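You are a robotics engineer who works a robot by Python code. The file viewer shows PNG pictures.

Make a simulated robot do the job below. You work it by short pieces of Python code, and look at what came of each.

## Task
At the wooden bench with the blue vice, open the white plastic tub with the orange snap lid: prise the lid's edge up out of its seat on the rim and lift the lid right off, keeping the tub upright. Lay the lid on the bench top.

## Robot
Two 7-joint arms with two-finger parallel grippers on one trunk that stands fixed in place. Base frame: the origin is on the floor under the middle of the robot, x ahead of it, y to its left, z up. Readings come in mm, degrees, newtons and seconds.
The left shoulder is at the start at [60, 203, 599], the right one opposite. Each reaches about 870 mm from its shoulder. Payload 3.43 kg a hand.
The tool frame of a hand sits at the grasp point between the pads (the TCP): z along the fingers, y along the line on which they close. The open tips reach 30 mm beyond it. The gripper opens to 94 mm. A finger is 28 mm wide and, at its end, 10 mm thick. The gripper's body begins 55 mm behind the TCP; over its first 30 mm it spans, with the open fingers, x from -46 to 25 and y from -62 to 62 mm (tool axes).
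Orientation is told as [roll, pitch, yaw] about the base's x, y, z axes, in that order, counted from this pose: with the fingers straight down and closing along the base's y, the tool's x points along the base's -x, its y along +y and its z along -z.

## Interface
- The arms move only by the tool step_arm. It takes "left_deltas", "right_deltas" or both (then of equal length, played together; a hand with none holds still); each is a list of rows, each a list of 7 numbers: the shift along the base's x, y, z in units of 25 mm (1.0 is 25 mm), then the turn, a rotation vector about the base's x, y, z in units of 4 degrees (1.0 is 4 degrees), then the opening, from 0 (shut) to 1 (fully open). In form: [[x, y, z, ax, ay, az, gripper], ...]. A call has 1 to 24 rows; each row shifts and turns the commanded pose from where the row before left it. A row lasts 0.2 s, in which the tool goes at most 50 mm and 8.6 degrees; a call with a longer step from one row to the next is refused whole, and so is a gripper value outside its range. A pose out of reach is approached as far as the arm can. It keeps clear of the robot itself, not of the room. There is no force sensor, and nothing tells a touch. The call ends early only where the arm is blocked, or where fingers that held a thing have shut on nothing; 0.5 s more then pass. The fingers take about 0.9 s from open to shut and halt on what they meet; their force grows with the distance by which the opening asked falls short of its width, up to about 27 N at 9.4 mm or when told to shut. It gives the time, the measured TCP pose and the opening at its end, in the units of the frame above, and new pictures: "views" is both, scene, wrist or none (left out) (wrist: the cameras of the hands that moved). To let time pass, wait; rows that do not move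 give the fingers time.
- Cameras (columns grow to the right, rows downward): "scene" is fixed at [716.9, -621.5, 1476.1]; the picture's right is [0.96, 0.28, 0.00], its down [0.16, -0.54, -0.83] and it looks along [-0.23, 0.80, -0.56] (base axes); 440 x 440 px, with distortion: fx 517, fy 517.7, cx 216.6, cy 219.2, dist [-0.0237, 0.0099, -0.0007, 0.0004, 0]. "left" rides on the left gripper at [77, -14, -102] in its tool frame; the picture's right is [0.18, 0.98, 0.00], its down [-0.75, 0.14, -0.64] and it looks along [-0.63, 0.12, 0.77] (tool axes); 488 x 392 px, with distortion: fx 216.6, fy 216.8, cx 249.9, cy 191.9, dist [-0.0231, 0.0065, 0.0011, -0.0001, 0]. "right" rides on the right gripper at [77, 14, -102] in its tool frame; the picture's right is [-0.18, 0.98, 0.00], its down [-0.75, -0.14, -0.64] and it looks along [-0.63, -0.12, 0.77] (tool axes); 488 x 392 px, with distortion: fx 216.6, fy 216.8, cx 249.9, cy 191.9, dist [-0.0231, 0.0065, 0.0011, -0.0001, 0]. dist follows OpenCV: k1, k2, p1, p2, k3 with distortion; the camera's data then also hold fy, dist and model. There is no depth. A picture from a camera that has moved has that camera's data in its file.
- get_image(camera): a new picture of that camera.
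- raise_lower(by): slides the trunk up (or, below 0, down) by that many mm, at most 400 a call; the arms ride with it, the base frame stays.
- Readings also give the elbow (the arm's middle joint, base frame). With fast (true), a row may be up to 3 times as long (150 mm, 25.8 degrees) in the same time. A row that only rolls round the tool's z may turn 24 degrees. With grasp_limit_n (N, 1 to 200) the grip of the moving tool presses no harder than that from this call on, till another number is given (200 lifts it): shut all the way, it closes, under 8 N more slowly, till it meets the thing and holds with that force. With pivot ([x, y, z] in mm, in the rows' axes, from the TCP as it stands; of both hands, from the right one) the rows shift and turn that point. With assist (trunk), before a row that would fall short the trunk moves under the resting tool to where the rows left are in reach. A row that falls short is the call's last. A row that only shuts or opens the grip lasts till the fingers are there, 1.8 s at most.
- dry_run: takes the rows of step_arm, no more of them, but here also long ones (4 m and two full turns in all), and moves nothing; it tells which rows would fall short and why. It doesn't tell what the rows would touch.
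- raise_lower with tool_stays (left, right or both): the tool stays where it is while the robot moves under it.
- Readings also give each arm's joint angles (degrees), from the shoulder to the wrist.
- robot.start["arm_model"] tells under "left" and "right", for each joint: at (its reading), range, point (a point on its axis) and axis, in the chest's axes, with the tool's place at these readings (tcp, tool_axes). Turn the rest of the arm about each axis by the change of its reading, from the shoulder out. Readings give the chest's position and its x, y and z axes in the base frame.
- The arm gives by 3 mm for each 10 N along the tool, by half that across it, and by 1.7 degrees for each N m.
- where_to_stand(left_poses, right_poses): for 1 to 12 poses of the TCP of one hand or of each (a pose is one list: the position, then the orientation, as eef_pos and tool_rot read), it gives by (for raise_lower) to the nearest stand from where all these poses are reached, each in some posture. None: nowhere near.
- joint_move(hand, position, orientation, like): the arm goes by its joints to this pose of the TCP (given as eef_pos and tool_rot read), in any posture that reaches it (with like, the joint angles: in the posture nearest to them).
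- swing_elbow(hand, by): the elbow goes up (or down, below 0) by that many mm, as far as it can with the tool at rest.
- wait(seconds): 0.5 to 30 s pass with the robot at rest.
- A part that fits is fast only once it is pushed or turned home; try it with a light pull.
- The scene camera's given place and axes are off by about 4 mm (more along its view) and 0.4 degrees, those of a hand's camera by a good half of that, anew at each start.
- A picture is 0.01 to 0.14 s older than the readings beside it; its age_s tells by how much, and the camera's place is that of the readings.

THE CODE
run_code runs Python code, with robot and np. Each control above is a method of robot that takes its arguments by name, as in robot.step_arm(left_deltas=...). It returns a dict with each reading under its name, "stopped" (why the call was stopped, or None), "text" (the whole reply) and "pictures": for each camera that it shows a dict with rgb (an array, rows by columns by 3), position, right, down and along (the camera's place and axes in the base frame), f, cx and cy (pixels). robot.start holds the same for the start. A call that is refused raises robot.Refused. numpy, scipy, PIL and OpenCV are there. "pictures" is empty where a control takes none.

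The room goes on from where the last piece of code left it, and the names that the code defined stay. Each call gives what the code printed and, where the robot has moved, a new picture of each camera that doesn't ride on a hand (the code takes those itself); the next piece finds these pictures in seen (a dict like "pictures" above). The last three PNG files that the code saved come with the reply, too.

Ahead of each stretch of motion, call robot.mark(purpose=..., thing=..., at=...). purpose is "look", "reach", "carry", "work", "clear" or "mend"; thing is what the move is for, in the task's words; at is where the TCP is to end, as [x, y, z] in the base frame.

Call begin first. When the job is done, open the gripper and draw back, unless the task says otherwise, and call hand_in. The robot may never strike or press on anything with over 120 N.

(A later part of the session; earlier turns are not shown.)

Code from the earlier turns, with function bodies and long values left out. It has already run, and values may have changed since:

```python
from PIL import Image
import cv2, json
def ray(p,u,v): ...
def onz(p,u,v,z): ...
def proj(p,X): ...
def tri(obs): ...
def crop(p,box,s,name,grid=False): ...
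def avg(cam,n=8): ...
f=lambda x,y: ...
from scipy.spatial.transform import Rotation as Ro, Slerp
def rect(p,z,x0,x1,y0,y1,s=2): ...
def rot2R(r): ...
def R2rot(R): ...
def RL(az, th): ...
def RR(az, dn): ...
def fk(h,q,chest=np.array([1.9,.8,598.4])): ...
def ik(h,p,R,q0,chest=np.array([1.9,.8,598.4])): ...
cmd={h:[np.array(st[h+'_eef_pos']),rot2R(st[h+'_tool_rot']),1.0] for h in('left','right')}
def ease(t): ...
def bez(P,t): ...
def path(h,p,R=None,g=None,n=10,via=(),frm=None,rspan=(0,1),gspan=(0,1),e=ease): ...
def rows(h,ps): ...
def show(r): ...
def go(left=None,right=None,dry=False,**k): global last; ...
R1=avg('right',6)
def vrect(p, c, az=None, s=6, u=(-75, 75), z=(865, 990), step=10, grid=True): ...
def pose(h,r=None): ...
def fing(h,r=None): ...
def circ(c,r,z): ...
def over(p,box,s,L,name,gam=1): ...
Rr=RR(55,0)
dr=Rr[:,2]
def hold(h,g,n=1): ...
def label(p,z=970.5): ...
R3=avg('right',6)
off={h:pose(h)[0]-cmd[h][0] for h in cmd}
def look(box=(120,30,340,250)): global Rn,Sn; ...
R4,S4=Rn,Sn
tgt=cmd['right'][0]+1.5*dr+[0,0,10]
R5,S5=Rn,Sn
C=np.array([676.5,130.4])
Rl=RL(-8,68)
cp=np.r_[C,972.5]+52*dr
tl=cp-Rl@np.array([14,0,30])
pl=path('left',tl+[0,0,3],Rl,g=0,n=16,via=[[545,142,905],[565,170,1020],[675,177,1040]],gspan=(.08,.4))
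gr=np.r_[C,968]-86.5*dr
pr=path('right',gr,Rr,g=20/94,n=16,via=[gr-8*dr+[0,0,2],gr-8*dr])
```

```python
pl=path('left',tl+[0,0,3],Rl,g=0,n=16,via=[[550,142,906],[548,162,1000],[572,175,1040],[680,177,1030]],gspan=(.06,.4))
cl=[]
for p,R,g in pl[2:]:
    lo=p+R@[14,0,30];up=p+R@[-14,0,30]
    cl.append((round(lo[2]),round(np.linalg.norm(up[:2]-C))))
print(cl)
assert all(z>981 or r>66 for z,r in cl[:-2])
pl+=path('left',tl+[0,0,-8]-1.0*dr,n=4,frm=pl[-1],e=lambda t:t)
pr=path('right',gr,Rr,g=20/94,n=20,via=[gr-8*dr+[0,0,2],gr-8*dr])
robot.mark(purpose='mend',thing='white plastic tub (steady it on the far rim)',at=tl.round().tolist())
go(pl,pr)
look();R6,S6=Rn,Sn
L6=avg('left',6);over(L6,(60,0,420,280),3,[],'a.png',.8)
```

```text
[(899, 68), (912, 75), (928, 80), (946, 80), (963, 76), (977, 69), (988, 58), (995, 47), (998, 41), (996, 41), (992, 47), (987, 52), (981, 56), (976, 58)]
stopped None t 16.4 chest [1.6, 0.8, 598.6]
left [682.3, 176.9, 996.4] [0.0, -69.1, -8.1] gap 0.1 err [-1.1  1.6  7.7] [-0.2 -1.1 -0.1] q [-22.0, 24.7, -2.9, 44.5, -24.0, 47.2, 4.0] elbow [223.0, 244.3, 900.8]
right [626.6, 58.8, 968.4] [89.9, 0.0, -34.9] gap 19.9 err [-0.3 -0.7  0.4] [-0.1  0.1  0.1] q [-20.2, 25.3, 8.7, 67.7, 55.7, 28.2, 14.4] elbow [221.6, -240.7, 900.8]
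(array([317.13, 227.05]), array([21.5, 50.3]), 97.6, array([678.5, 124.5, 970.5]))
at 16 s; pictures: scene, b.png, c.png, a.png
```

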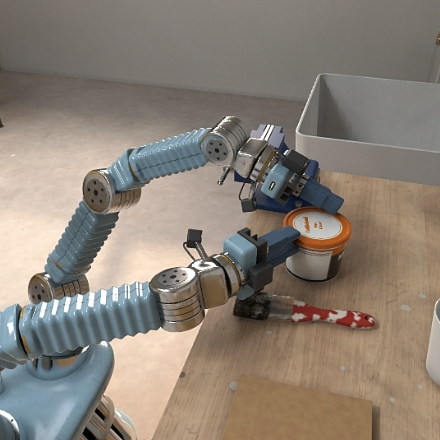

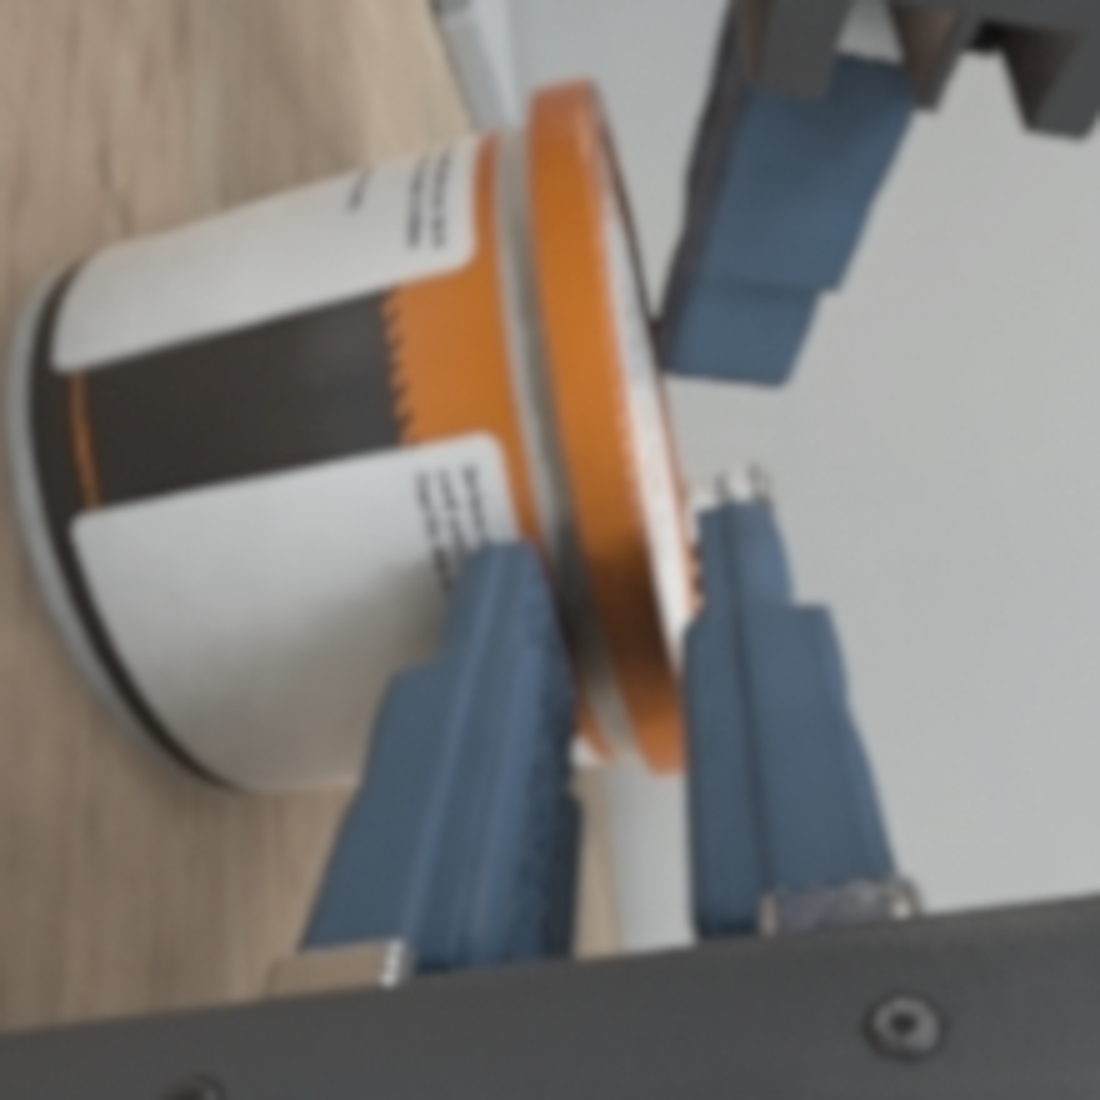

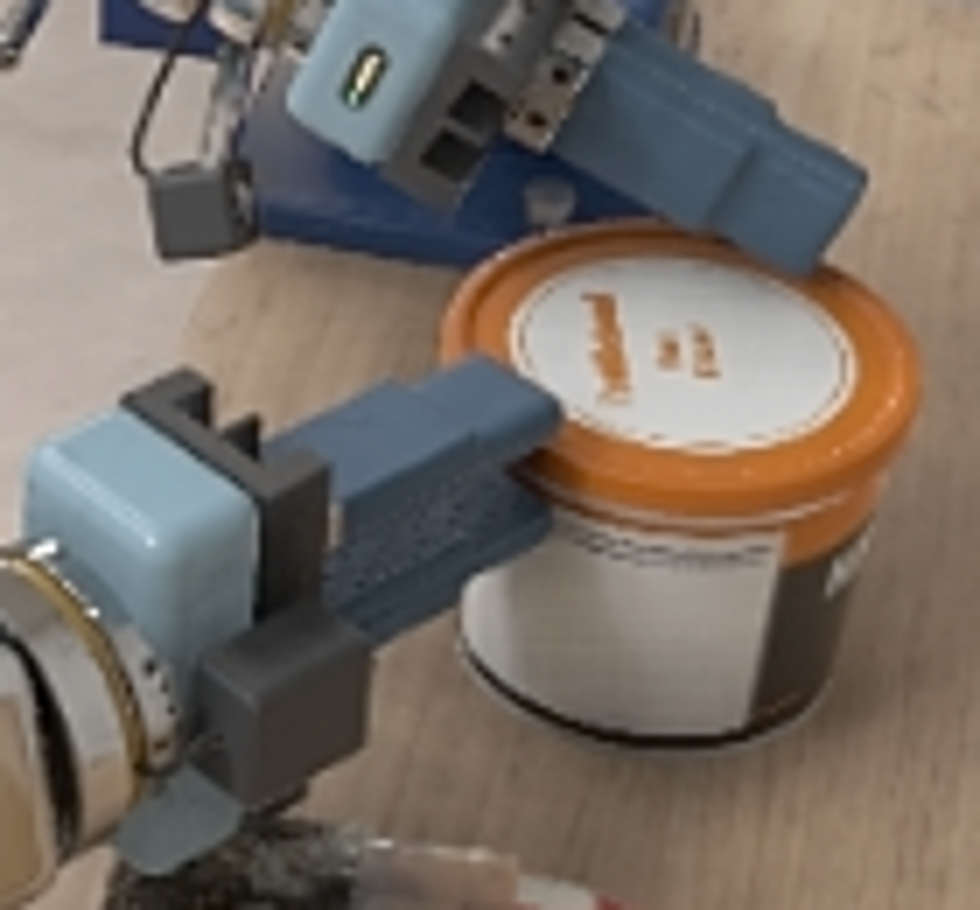

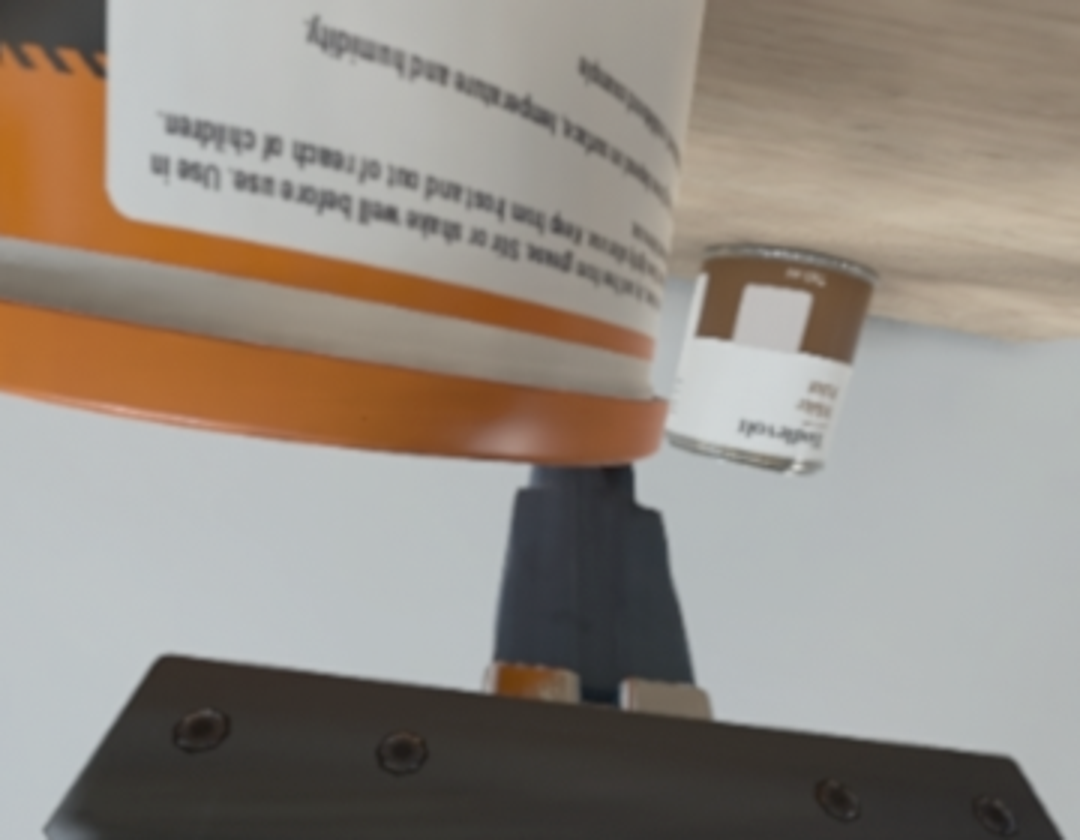

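```python
r6=last
d=C-L6['position'][:2];D=np.linalg.norm(d);a0=np.degrees(np.arctan2(d[1],d[0]));at=a0+np.degrees(np.arcsin(56/D))+90
Image.fromarray(vrect(L6,C,az=at,s=24,u=(40,70),z=(948,982),step=2)).save('a.png')
def lidfit(p,c0,zc=965.5):
    # silhouette edges of the skirt in a vertical plane through c0
    d=np.array(c0)-p['position'][:2];D=np.linalg.norm(d);d/=D;t=np.array([d[1],-d[0]])
    us=np.arange(-80,80,.1);X=np.stack([c0[0]+us*t[0],c0[1]+us*t[1],np.full(us.size,zc)],1)
    uv=proj(p,X).astype(np.float32);v=cv2.remap(p['rgb'].astype(np.float32),uv[None,:,0],uv[None,:,1],cv2.INTER_LINEAR)[0]
    o=np.where((v[:,0]-v[:,2])>62)[0];a,b=np.arctan(us[o[0]]/D),np.arctan(us[o[-1]]/D)
    m=(a+b)/2;return (p['position'][:2]+(d*np.cos(m)+t*np.sin(m))*57.8/np.sin((b-a)/2)).round(1),round(D*np.sin((b-a)/2),1),round(D*np.tan(m),1),t.round(2)
print(lidfit(R1,[649.5,131]),lidfit(R3,[660.5,131.6]),lidfit(R4,[661.5,131.9]),lidfit(R5,C),lidfit(R6,C),sep='\n')
Image.fromarray(vrect(R6,C,az=55,s=16,u=(-90,-30),z=(940,995),step=5)).save('b.png')
over(S6,(270,215,330,265),16,fing('right')+[circ(C+[1.2,1],57.8,963.3),circ(C+[1.2,1],54,958.4)],'c.png',.7)
```

```text
(array([651.8, 135.1]), np.float64(56.9), np.float64(-1.7), array([ 0.62, -0.79]))
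(array([661.4, 134.9]), np.float64(57.1), np.float64(-2.2), array([ 0.54, -0.84]))
(array([672.8, 145.7]), np.float64(53.3), np.float64(-5.0), array([ 0.54, -0.84]))
(array([677.4, 133.6]), np.float64(57.1), np.float64(-2.3), array([ 0.5 , -0.87]))
(array([680.1, 136.3]), np.float64(56.1), np.float64(-2.9), array([ 0.55, -0.84]))
at 16 s; pictures: a.png, b.png, c.png
```

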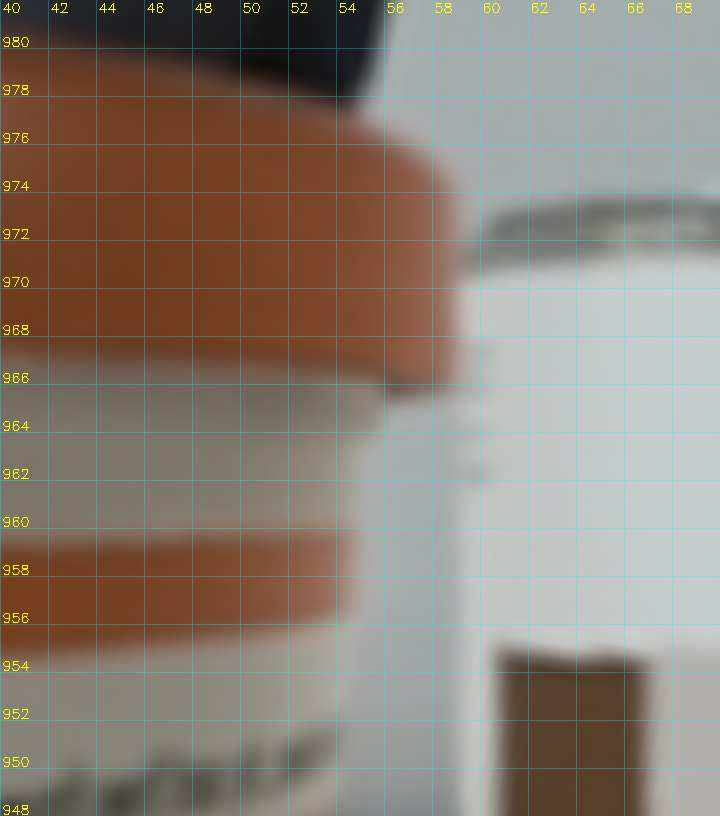

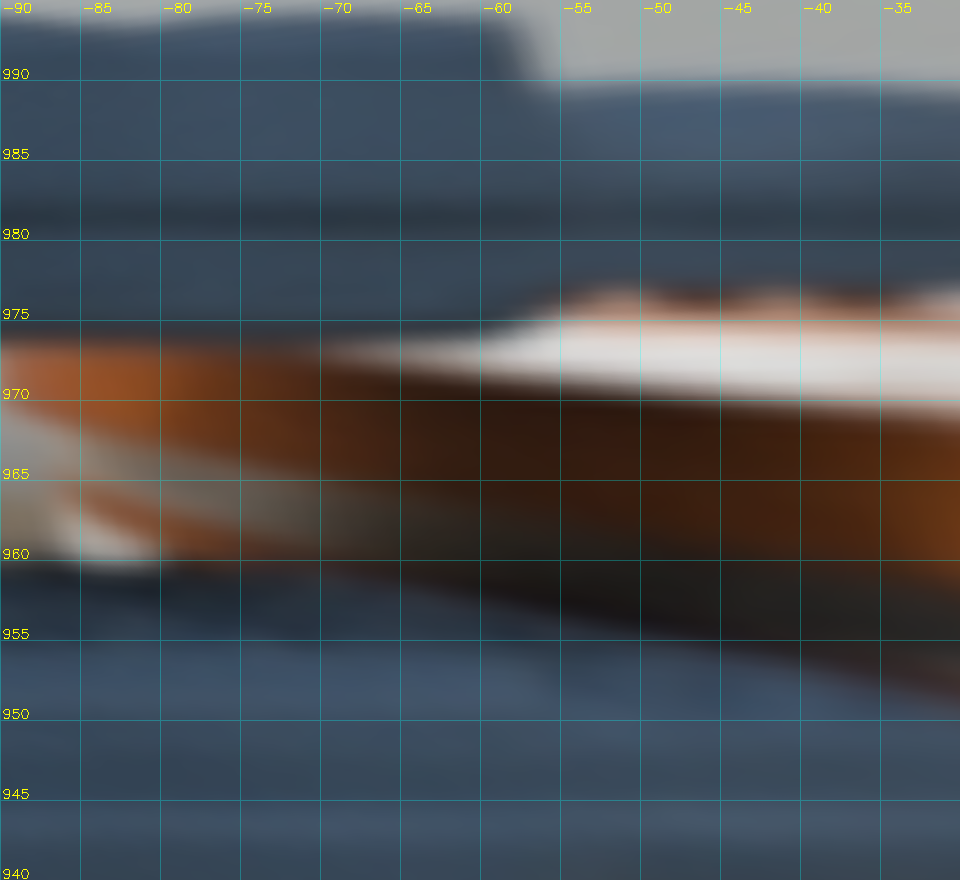

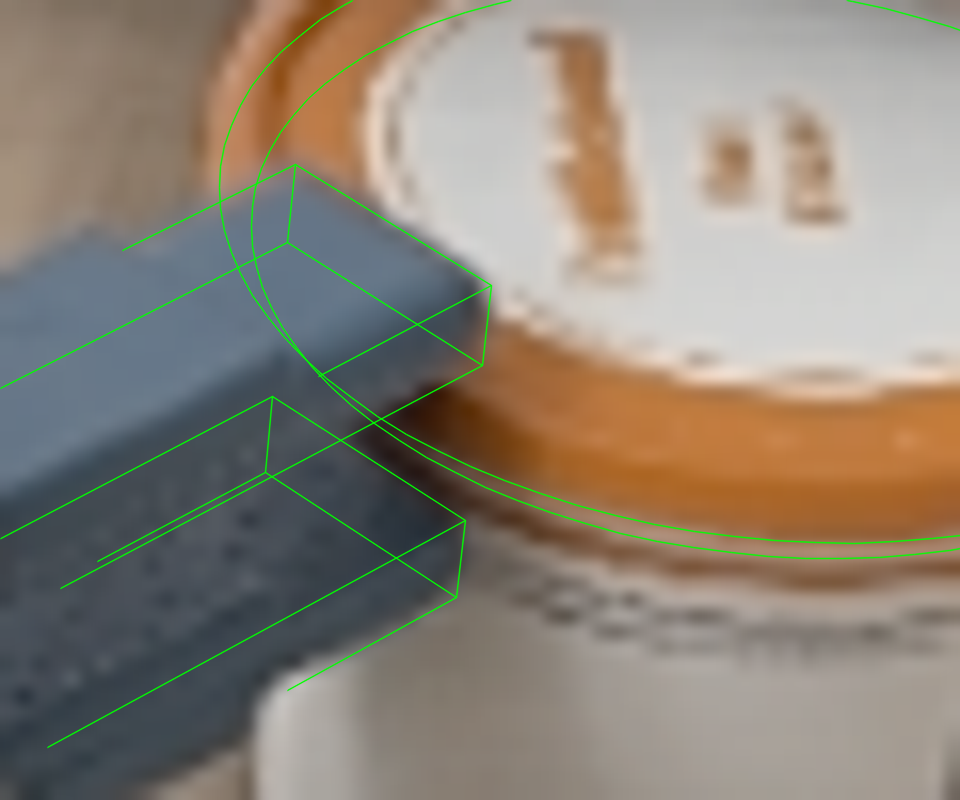

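```python
lin=lambda t:t
b=cmd['right'][0]
pr=path('right',b+4.5*dr,n=3,e=lin)
pr+=path('right',b+4.5*dr+[0,0,2],g=14/94,n=2,frm=pr[-1],e=lin)
pr+=path('right',b+5.5*dr+[0,0,11],n=5,frm=pr[-1],e=lin)
a=cmd['left'][0]
pl=path('left',a+[0,0,-3],n=5,e=lin)
pl+=path('left',a+[0,0,-3]-2*dr,n=5,frm=pl[-1],e=lin)
robot.mark(purpose='work',thing="orange snap lid's edge",at=pr[-1][0].round().tolist())
go(pl,pr)
def look3():
    global Ln
    look();Ln=avg('left',6);over(Ln,(0,0,420,280),3,[],'a.png',.8)
look3();R7,S7,L7=Rn,Sn,Ln
```

```text
stopped None t 18.9 chest [1.6, 0.9, 598.5]
left [681.5, 176.4, 996.2] [0.2, -69.6, -8.1] gap 0.1 err [-0.8  2.7 10.5] [-0.2 -1.6  0.1] q [-22.3, 23.9, -3.2, 46.2, -24.5, 45.8, 4.7] elbow [220.9, 248.2, 902.2]
right [630.1, 63.2, 978.7] [89.6, 0.0, -35.0] gap 14.9 err [ 0.1 -0.8 -0.3] [-0.3  0.2  0. ] q [-22.5, 26.6, 6.4, 63.9, 52.4, 29.6, 19.1] elbow [230.4, -231.0, 896.1]
(array([322.2 , 225.34]), array([17.1, 48.5]), 98.7, array([686.3, 132.2, 970.5]))
at 19 s; pictures: scene, b.png, c.png, a.png
```

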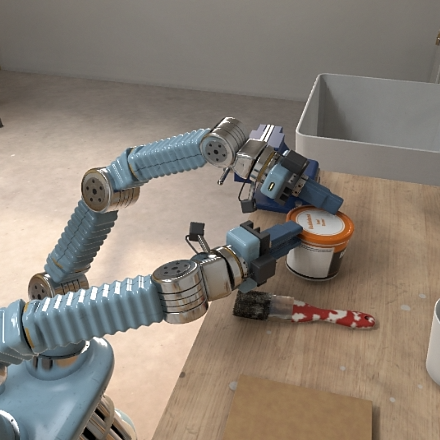

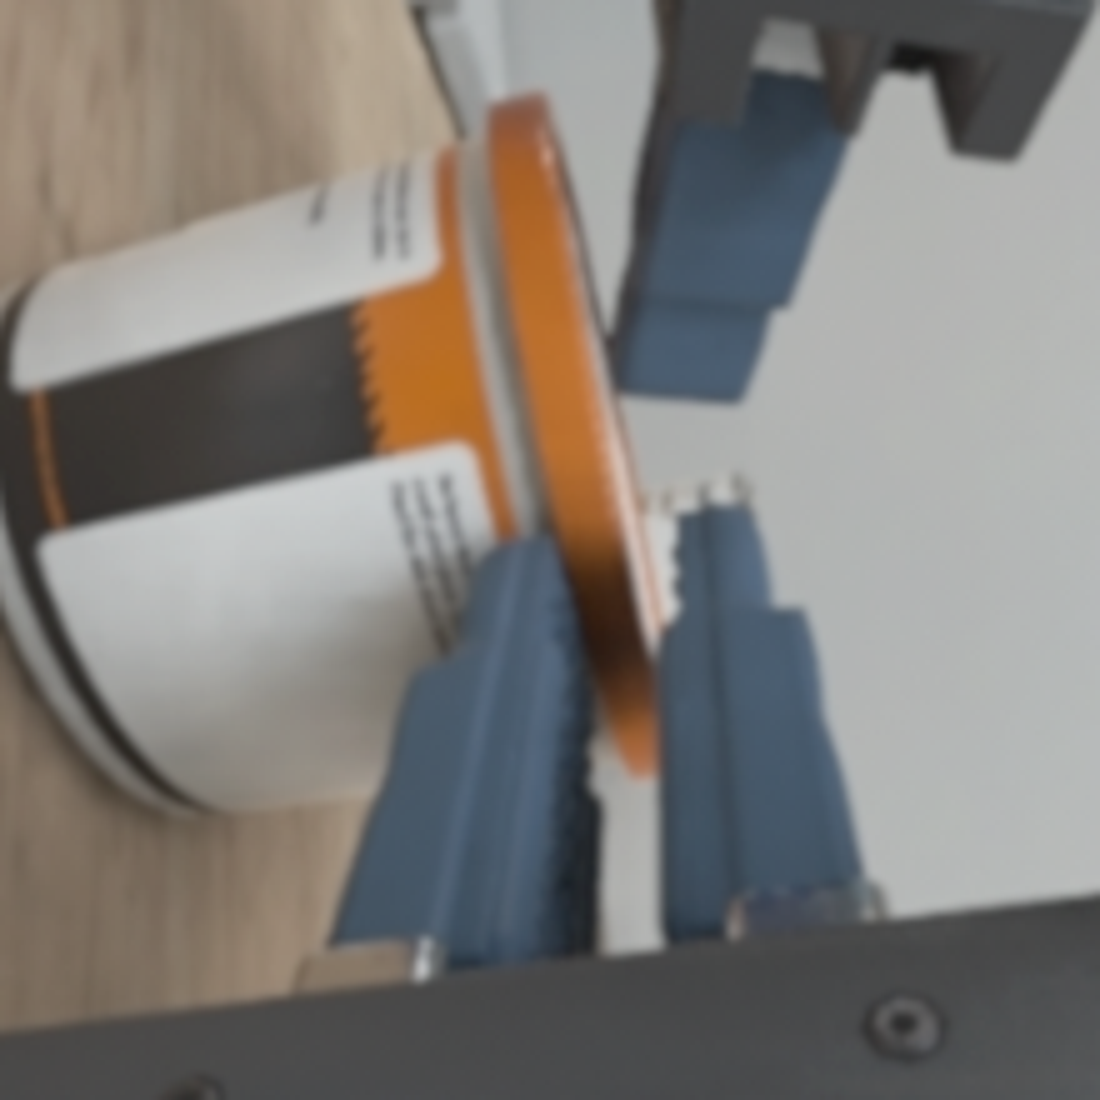

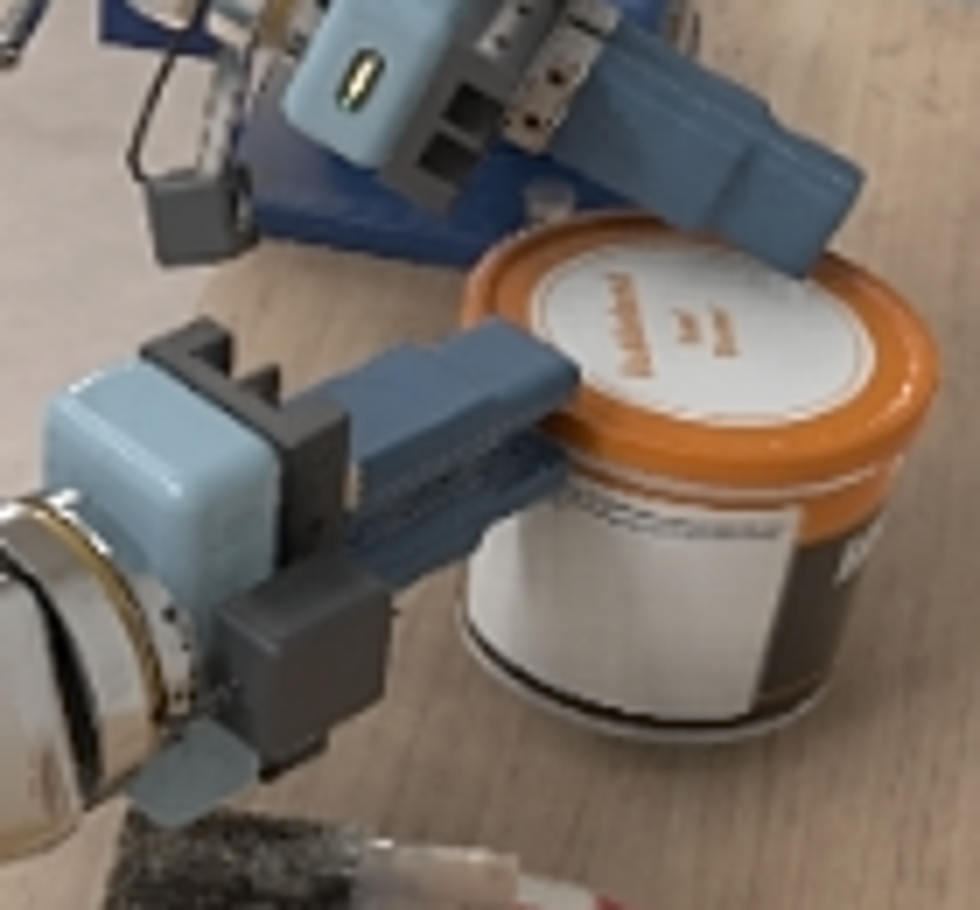

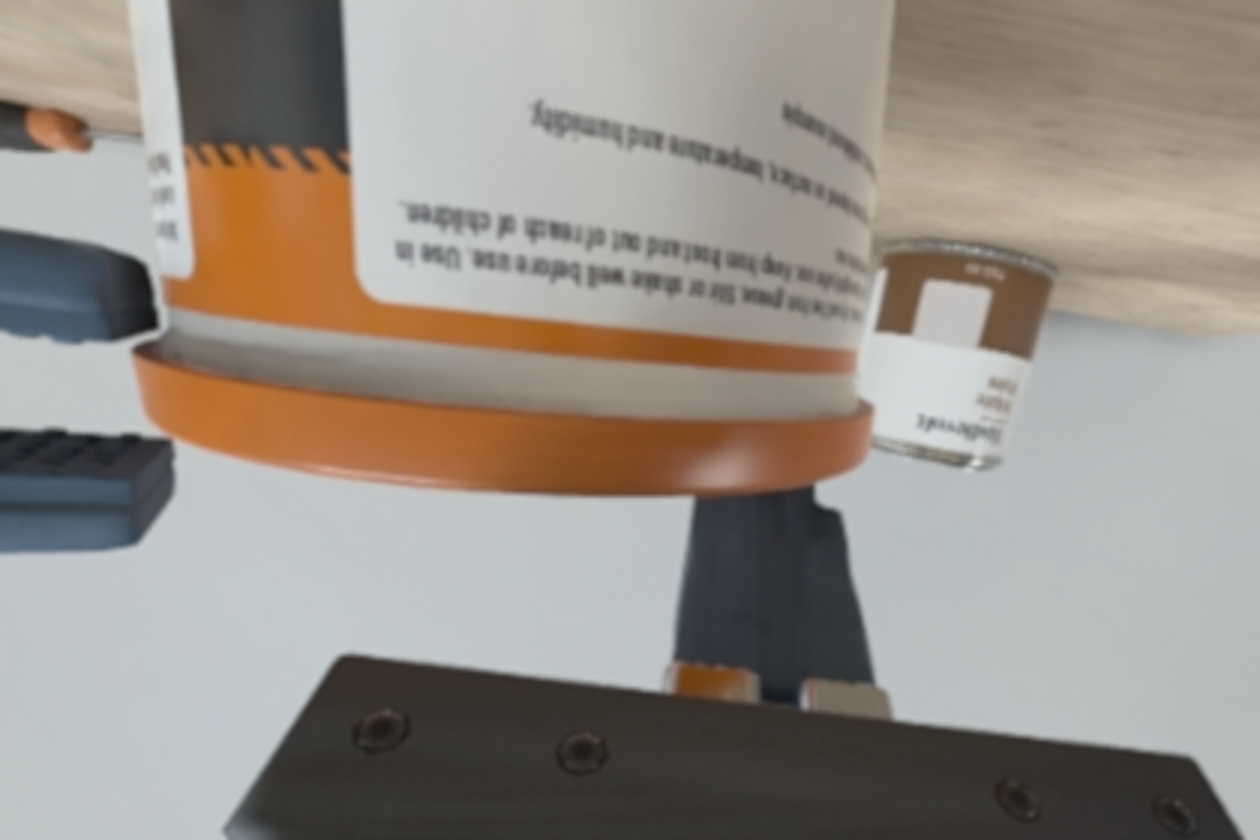

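```python
r7=last
def prof(p,c,side,z=(948,992),s=16):
    d=np.array(c)-p['position'][:2];D=np.linalg.norm(d);a0=np.degrees(np.arctan2(d[1],d[0]));at=a0+side*(np.degrees(np.arcsin(56/D))+90)
    q=dict(p);q['rgb']=(255*(p['rgb']/255.)**.7).astype(np.uint8)
    return vrect(q,c,az=at,s=s,u=(40,72),z=z,step=2)
Image.fromarray(np.hstack([prof(L6,C,-1),prof(L7,C+[4,4],-1),prof(L7,C+[4,4],1)])).save('a.png')
over(L7,(0,20,130,200),7,[],'b.png',.7)
Image.fromarray(np.hstack([np.array(crop(s,(275,195,365,295),8,'c.png')) for s in (S6,S7)])).save('c.png')
```

```text
at 19 s; pictures: a.png, b.png, c.png
```

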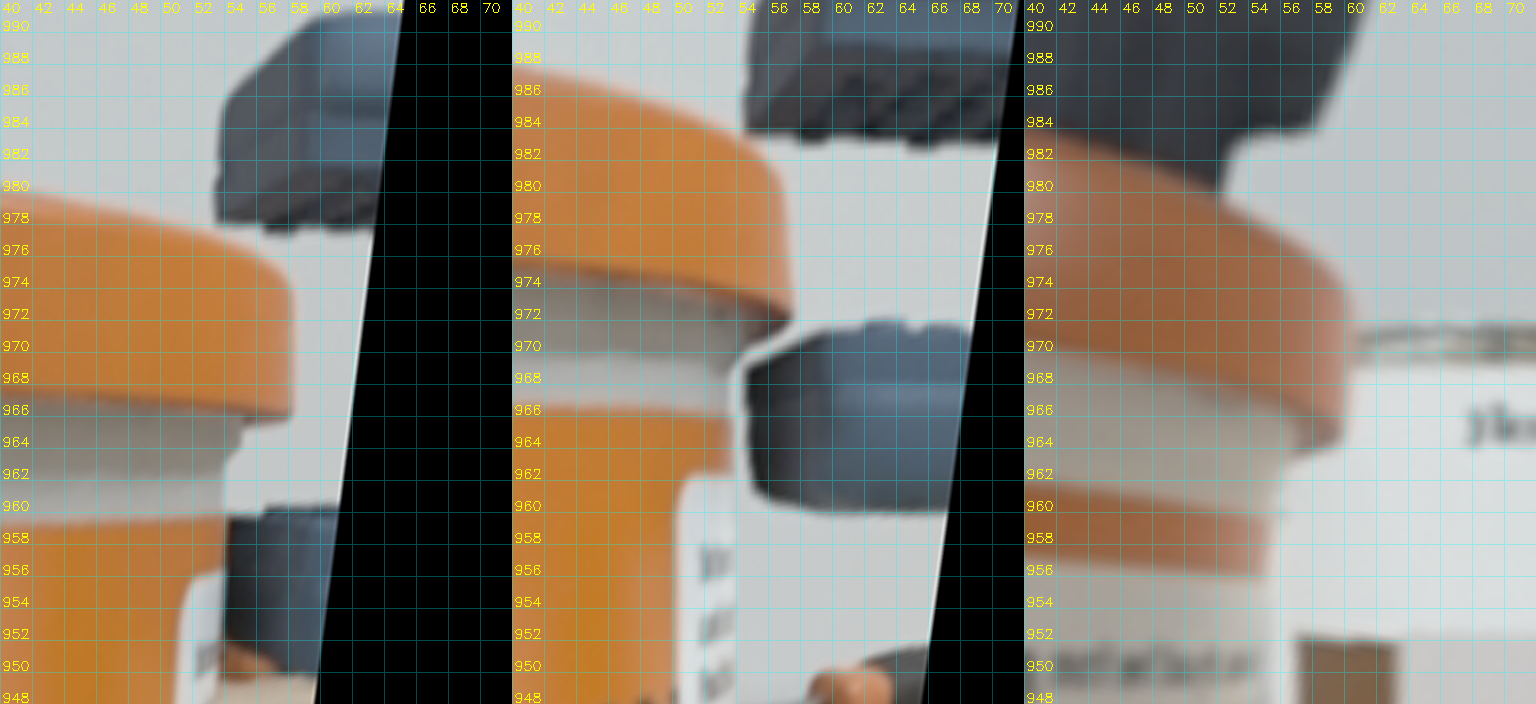

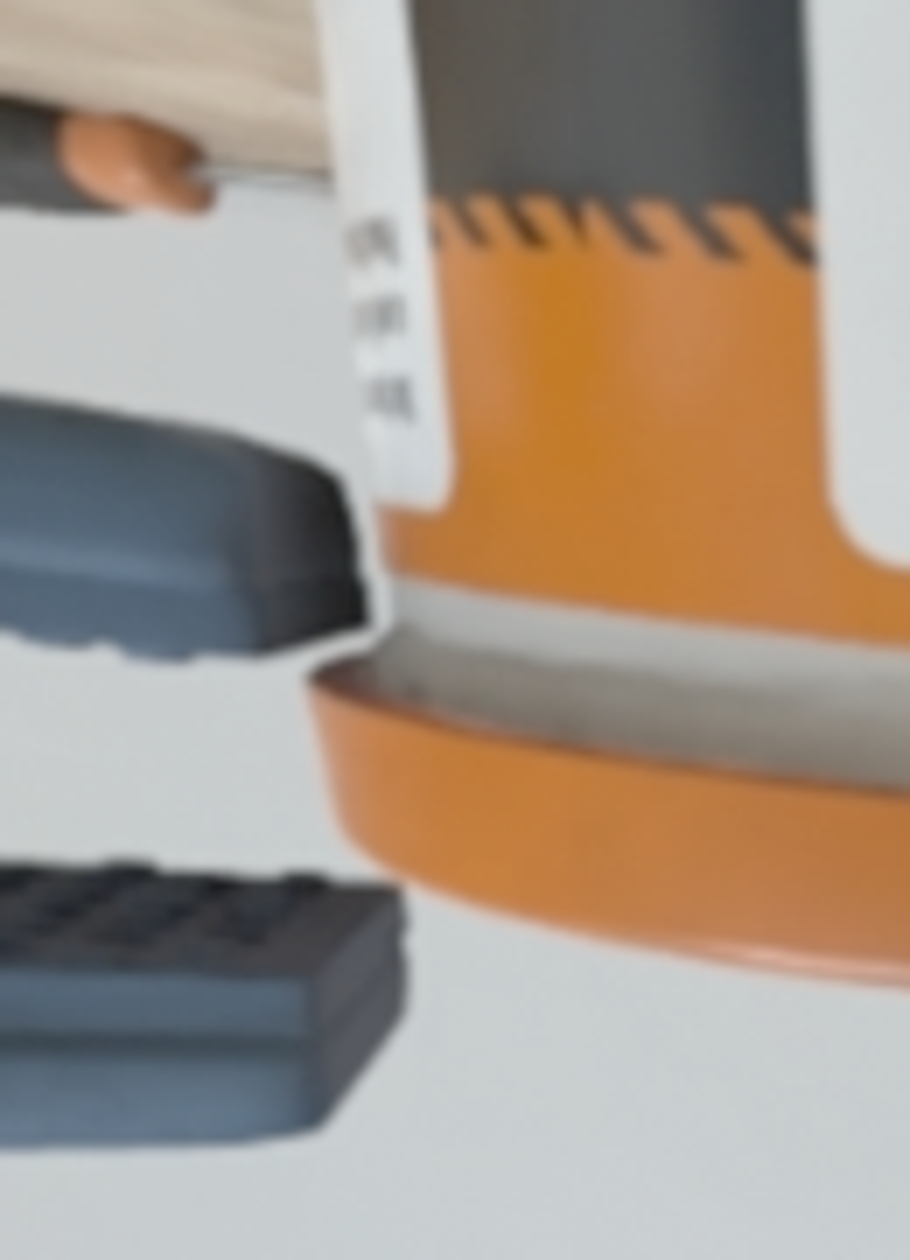

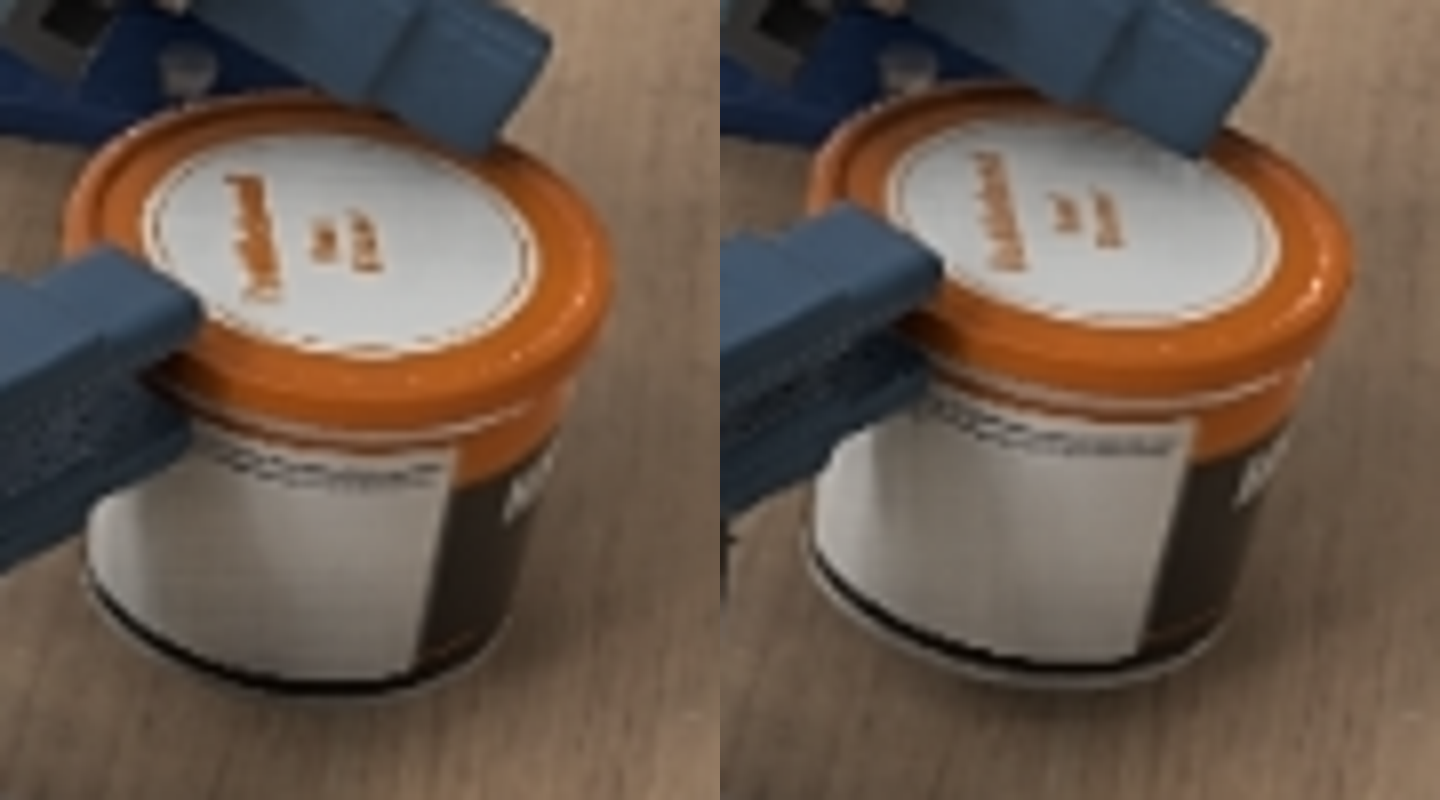

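```python
def U(a): return np.array([np.cos(np.radians(a)),np.sin(np.radians(a)),0])
azL=-17;Rl2=RL(azL,72)@Ro.from_euler('z',-20,degrees=True).as_matrix();gL=20
def leftpose(C,b=57.8,dz=0):
    outer=Rl2@np.array([14,gL/2,30]);inner=Rl2@np.array([14,-gL/2,30])
    p=np.r_[C,0]+8*U(azL)+b*U(azL+90)-outer;p[2]=972.6+dz-inner[2];return p
C=np.array([675,132.5])
th=leftpose(C,61,12);print(th,'outer',th+Rl2@[14,10,30],'cam',th+Rl2@[77,-14,-102],'wrist',th+Rl2@[0,0,-205],[ (th+Rl2@[25,y,-55]).round() for y in(-55,0,55)])
Rr2=RR(64,0);dr2=Rr2[:,2]
b=cmd['right'][0];a=cmd['left'][0]
pr=path('right',b-3*dr+[0,0,-9],g=17/94,n=4)
pr+=path('right',np.r_[C,968]-90*dr2,Rr2,g=20/94,n=6,via=[pr[-1][0]-6*dr],frm=pr[-1])
pl=path('left',a+[0,2,10],n=4)
pl+=path('left',th,Rl2,g=gL/94,n=6,via=[pl[-1][0]+[0,0,14]],frm=pl[-1],rspan=(.15,1),gspan=(.3,1))
go(pl,pr,dry=True)
robot.mark(purpose='mend',thing='white plastic tub (back its far side)',at=th.round().tolist())
go(pl,pr)
look3();R8,S8,L8=Rn,Sn,Ln
```

```text
[ 676.75109573  190.93261221 1003.12951604] outer [700.48511204 188.49561648 978.09439028] cam [552.46865245 187.63389608 970.38821541] wrist [ 490.30362243  247.93532527 1066.47799988] [array([ 608.,  149., 1016.]), array([617., 200., 998.]), array([627., 251., 980.])]
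every row is in reach
stopped None t 21.4 chest [2.3, 1.0, 598.4]
left [678.1, 191.6, 1003.7] [-46.4, -63.3, 32.8] gap 19.6 err [1.3 0.7 0.6] [0.  0.1 0.2] q [-14.0, 22.6, 2.9, 45.0, -9.8, 45.5, 7.7] elbow [218.3, 265.6, 895.8]
right [636.3, 51.3, 967.8] [89.9, -0.1, -26.0] gap 20.4 err [ 0.8 -0.3 -0.2] [-0.1 -0.  -0. ] q [-16.5, 30.6, 9.6, 57.6, 55.1, 42.4, 15.2] elbow [253.3, -237.3, 881.0]
(array([317.01, 225.16]), array([25.4, 48.4]), 99.0, array([677.6, 130.2, 970.5]))
at 21 s; pictures: scene, b.png, c.png, a.png
```

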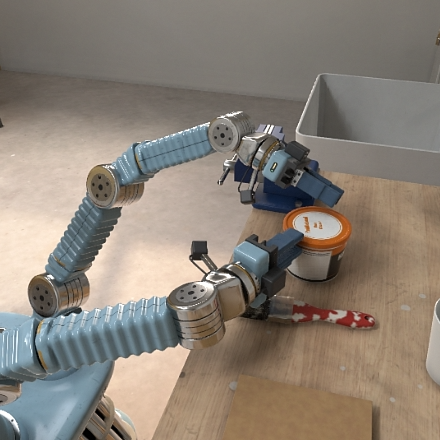

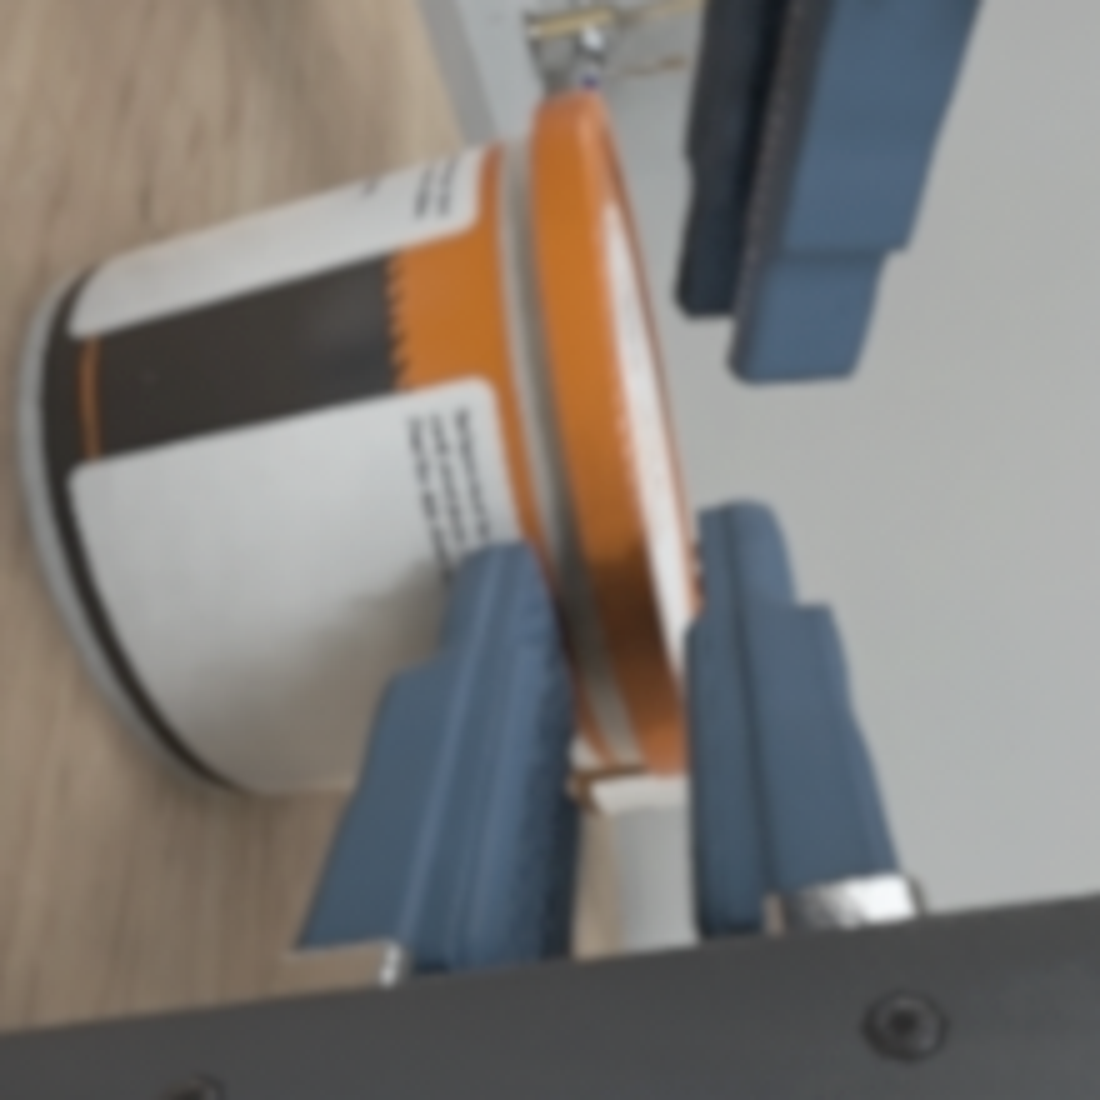

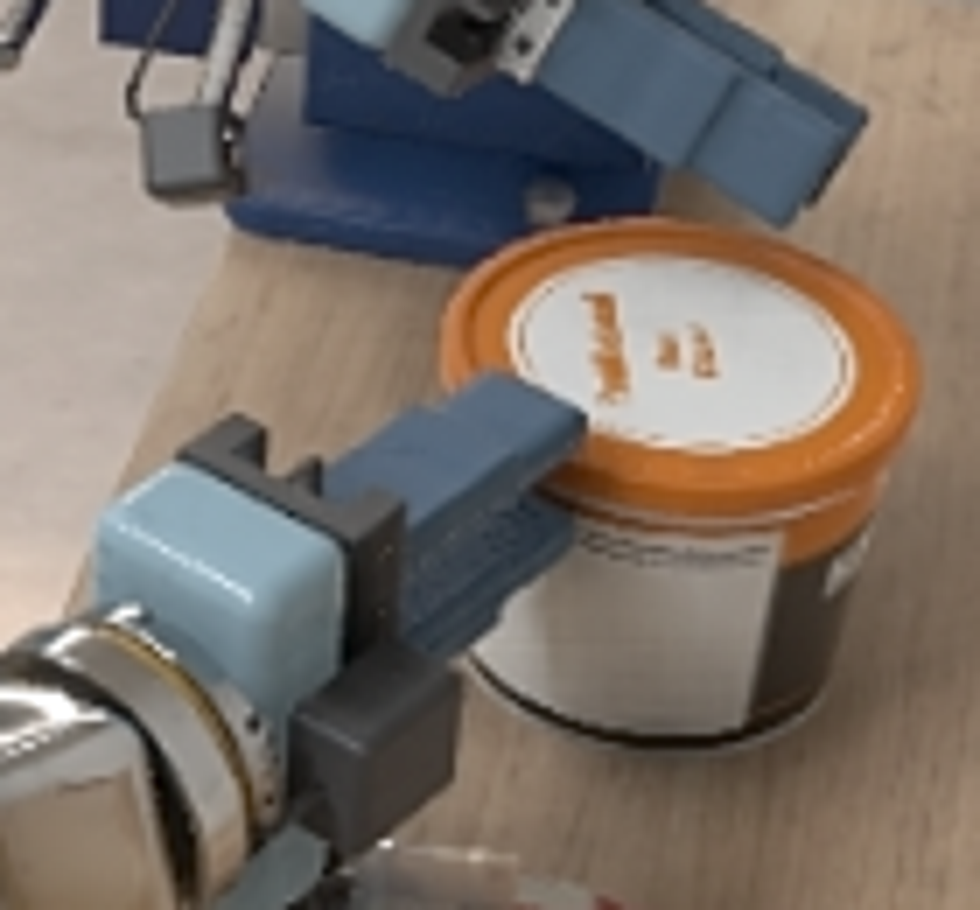

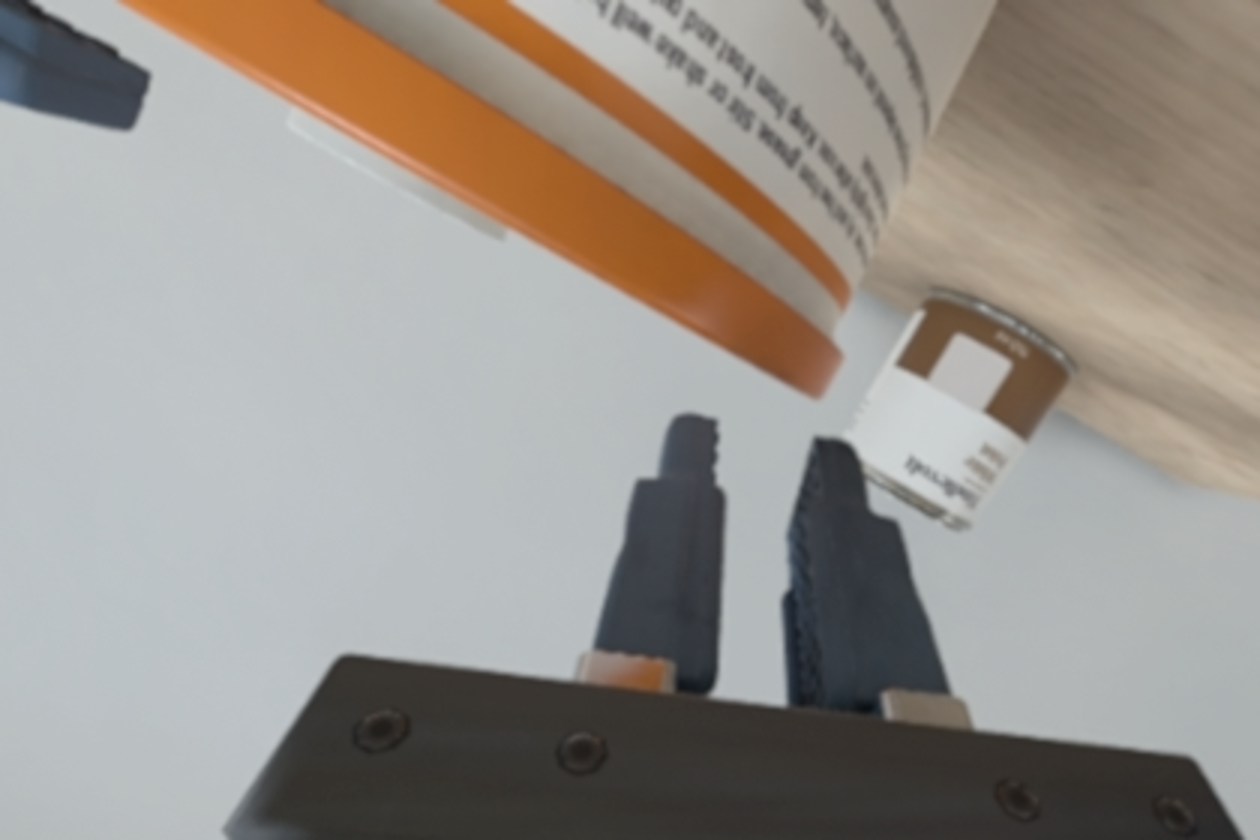

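```python
C=np.array([676.5,130.3])
off={h:pose(h)[0]-cmd[h][0] for h in cmd}
pl=path('left',leftpose(C,59.5,0)-off['left'],n=4)
pl+=path('left',leftpose(C,54,-12)-off['left'],n=4,frm=pl[-1],e=lin)
gr=np.r_[C,968.5]-85.3*dr2
pr=path('right',gr-off['right'],g=15/94,n=8,gspan=(.6,.7))
robot.mark(purpose='reach',thing='white plastic tub (far edge) and lid edge',at=leftpose(C).round().tolist())
go(pl,pr)
look3();R9,S9,L9=Rn,Sn,Ln
```

```text
stopped None t 23.5 chest [1.6, 1.2, 598.6]
left [673.5, 186.6, 989.5] [-50.3, -64.4, 36.9] gap 19.4 err [-1.4  5.2 10.9] [-0.8 -1.8  0.8] q [-14.2, 18.7, 2.2, 55.5, -10.6, 36.8, 9.7] elbow [204.2, 274.3, 905.3]
right [637.1, 54.5, 969.2] [89.9, -0.1, -26.0] gap 14.3 err [-1.3  0.6  0.5] [-0.1 -0.  -0. ] q [-17.0, 31.4, 9.3, 56.2, 54.6, 42.6, 16.0] elbow [259.5, -235.1, 879.6]
(array([316.83, 226.86]), array([22.1, 50.7]), 99.5, array([678. , 125. , 970.5]))
at 23 s; pictures: scene, b.png, c.png, a.png
```

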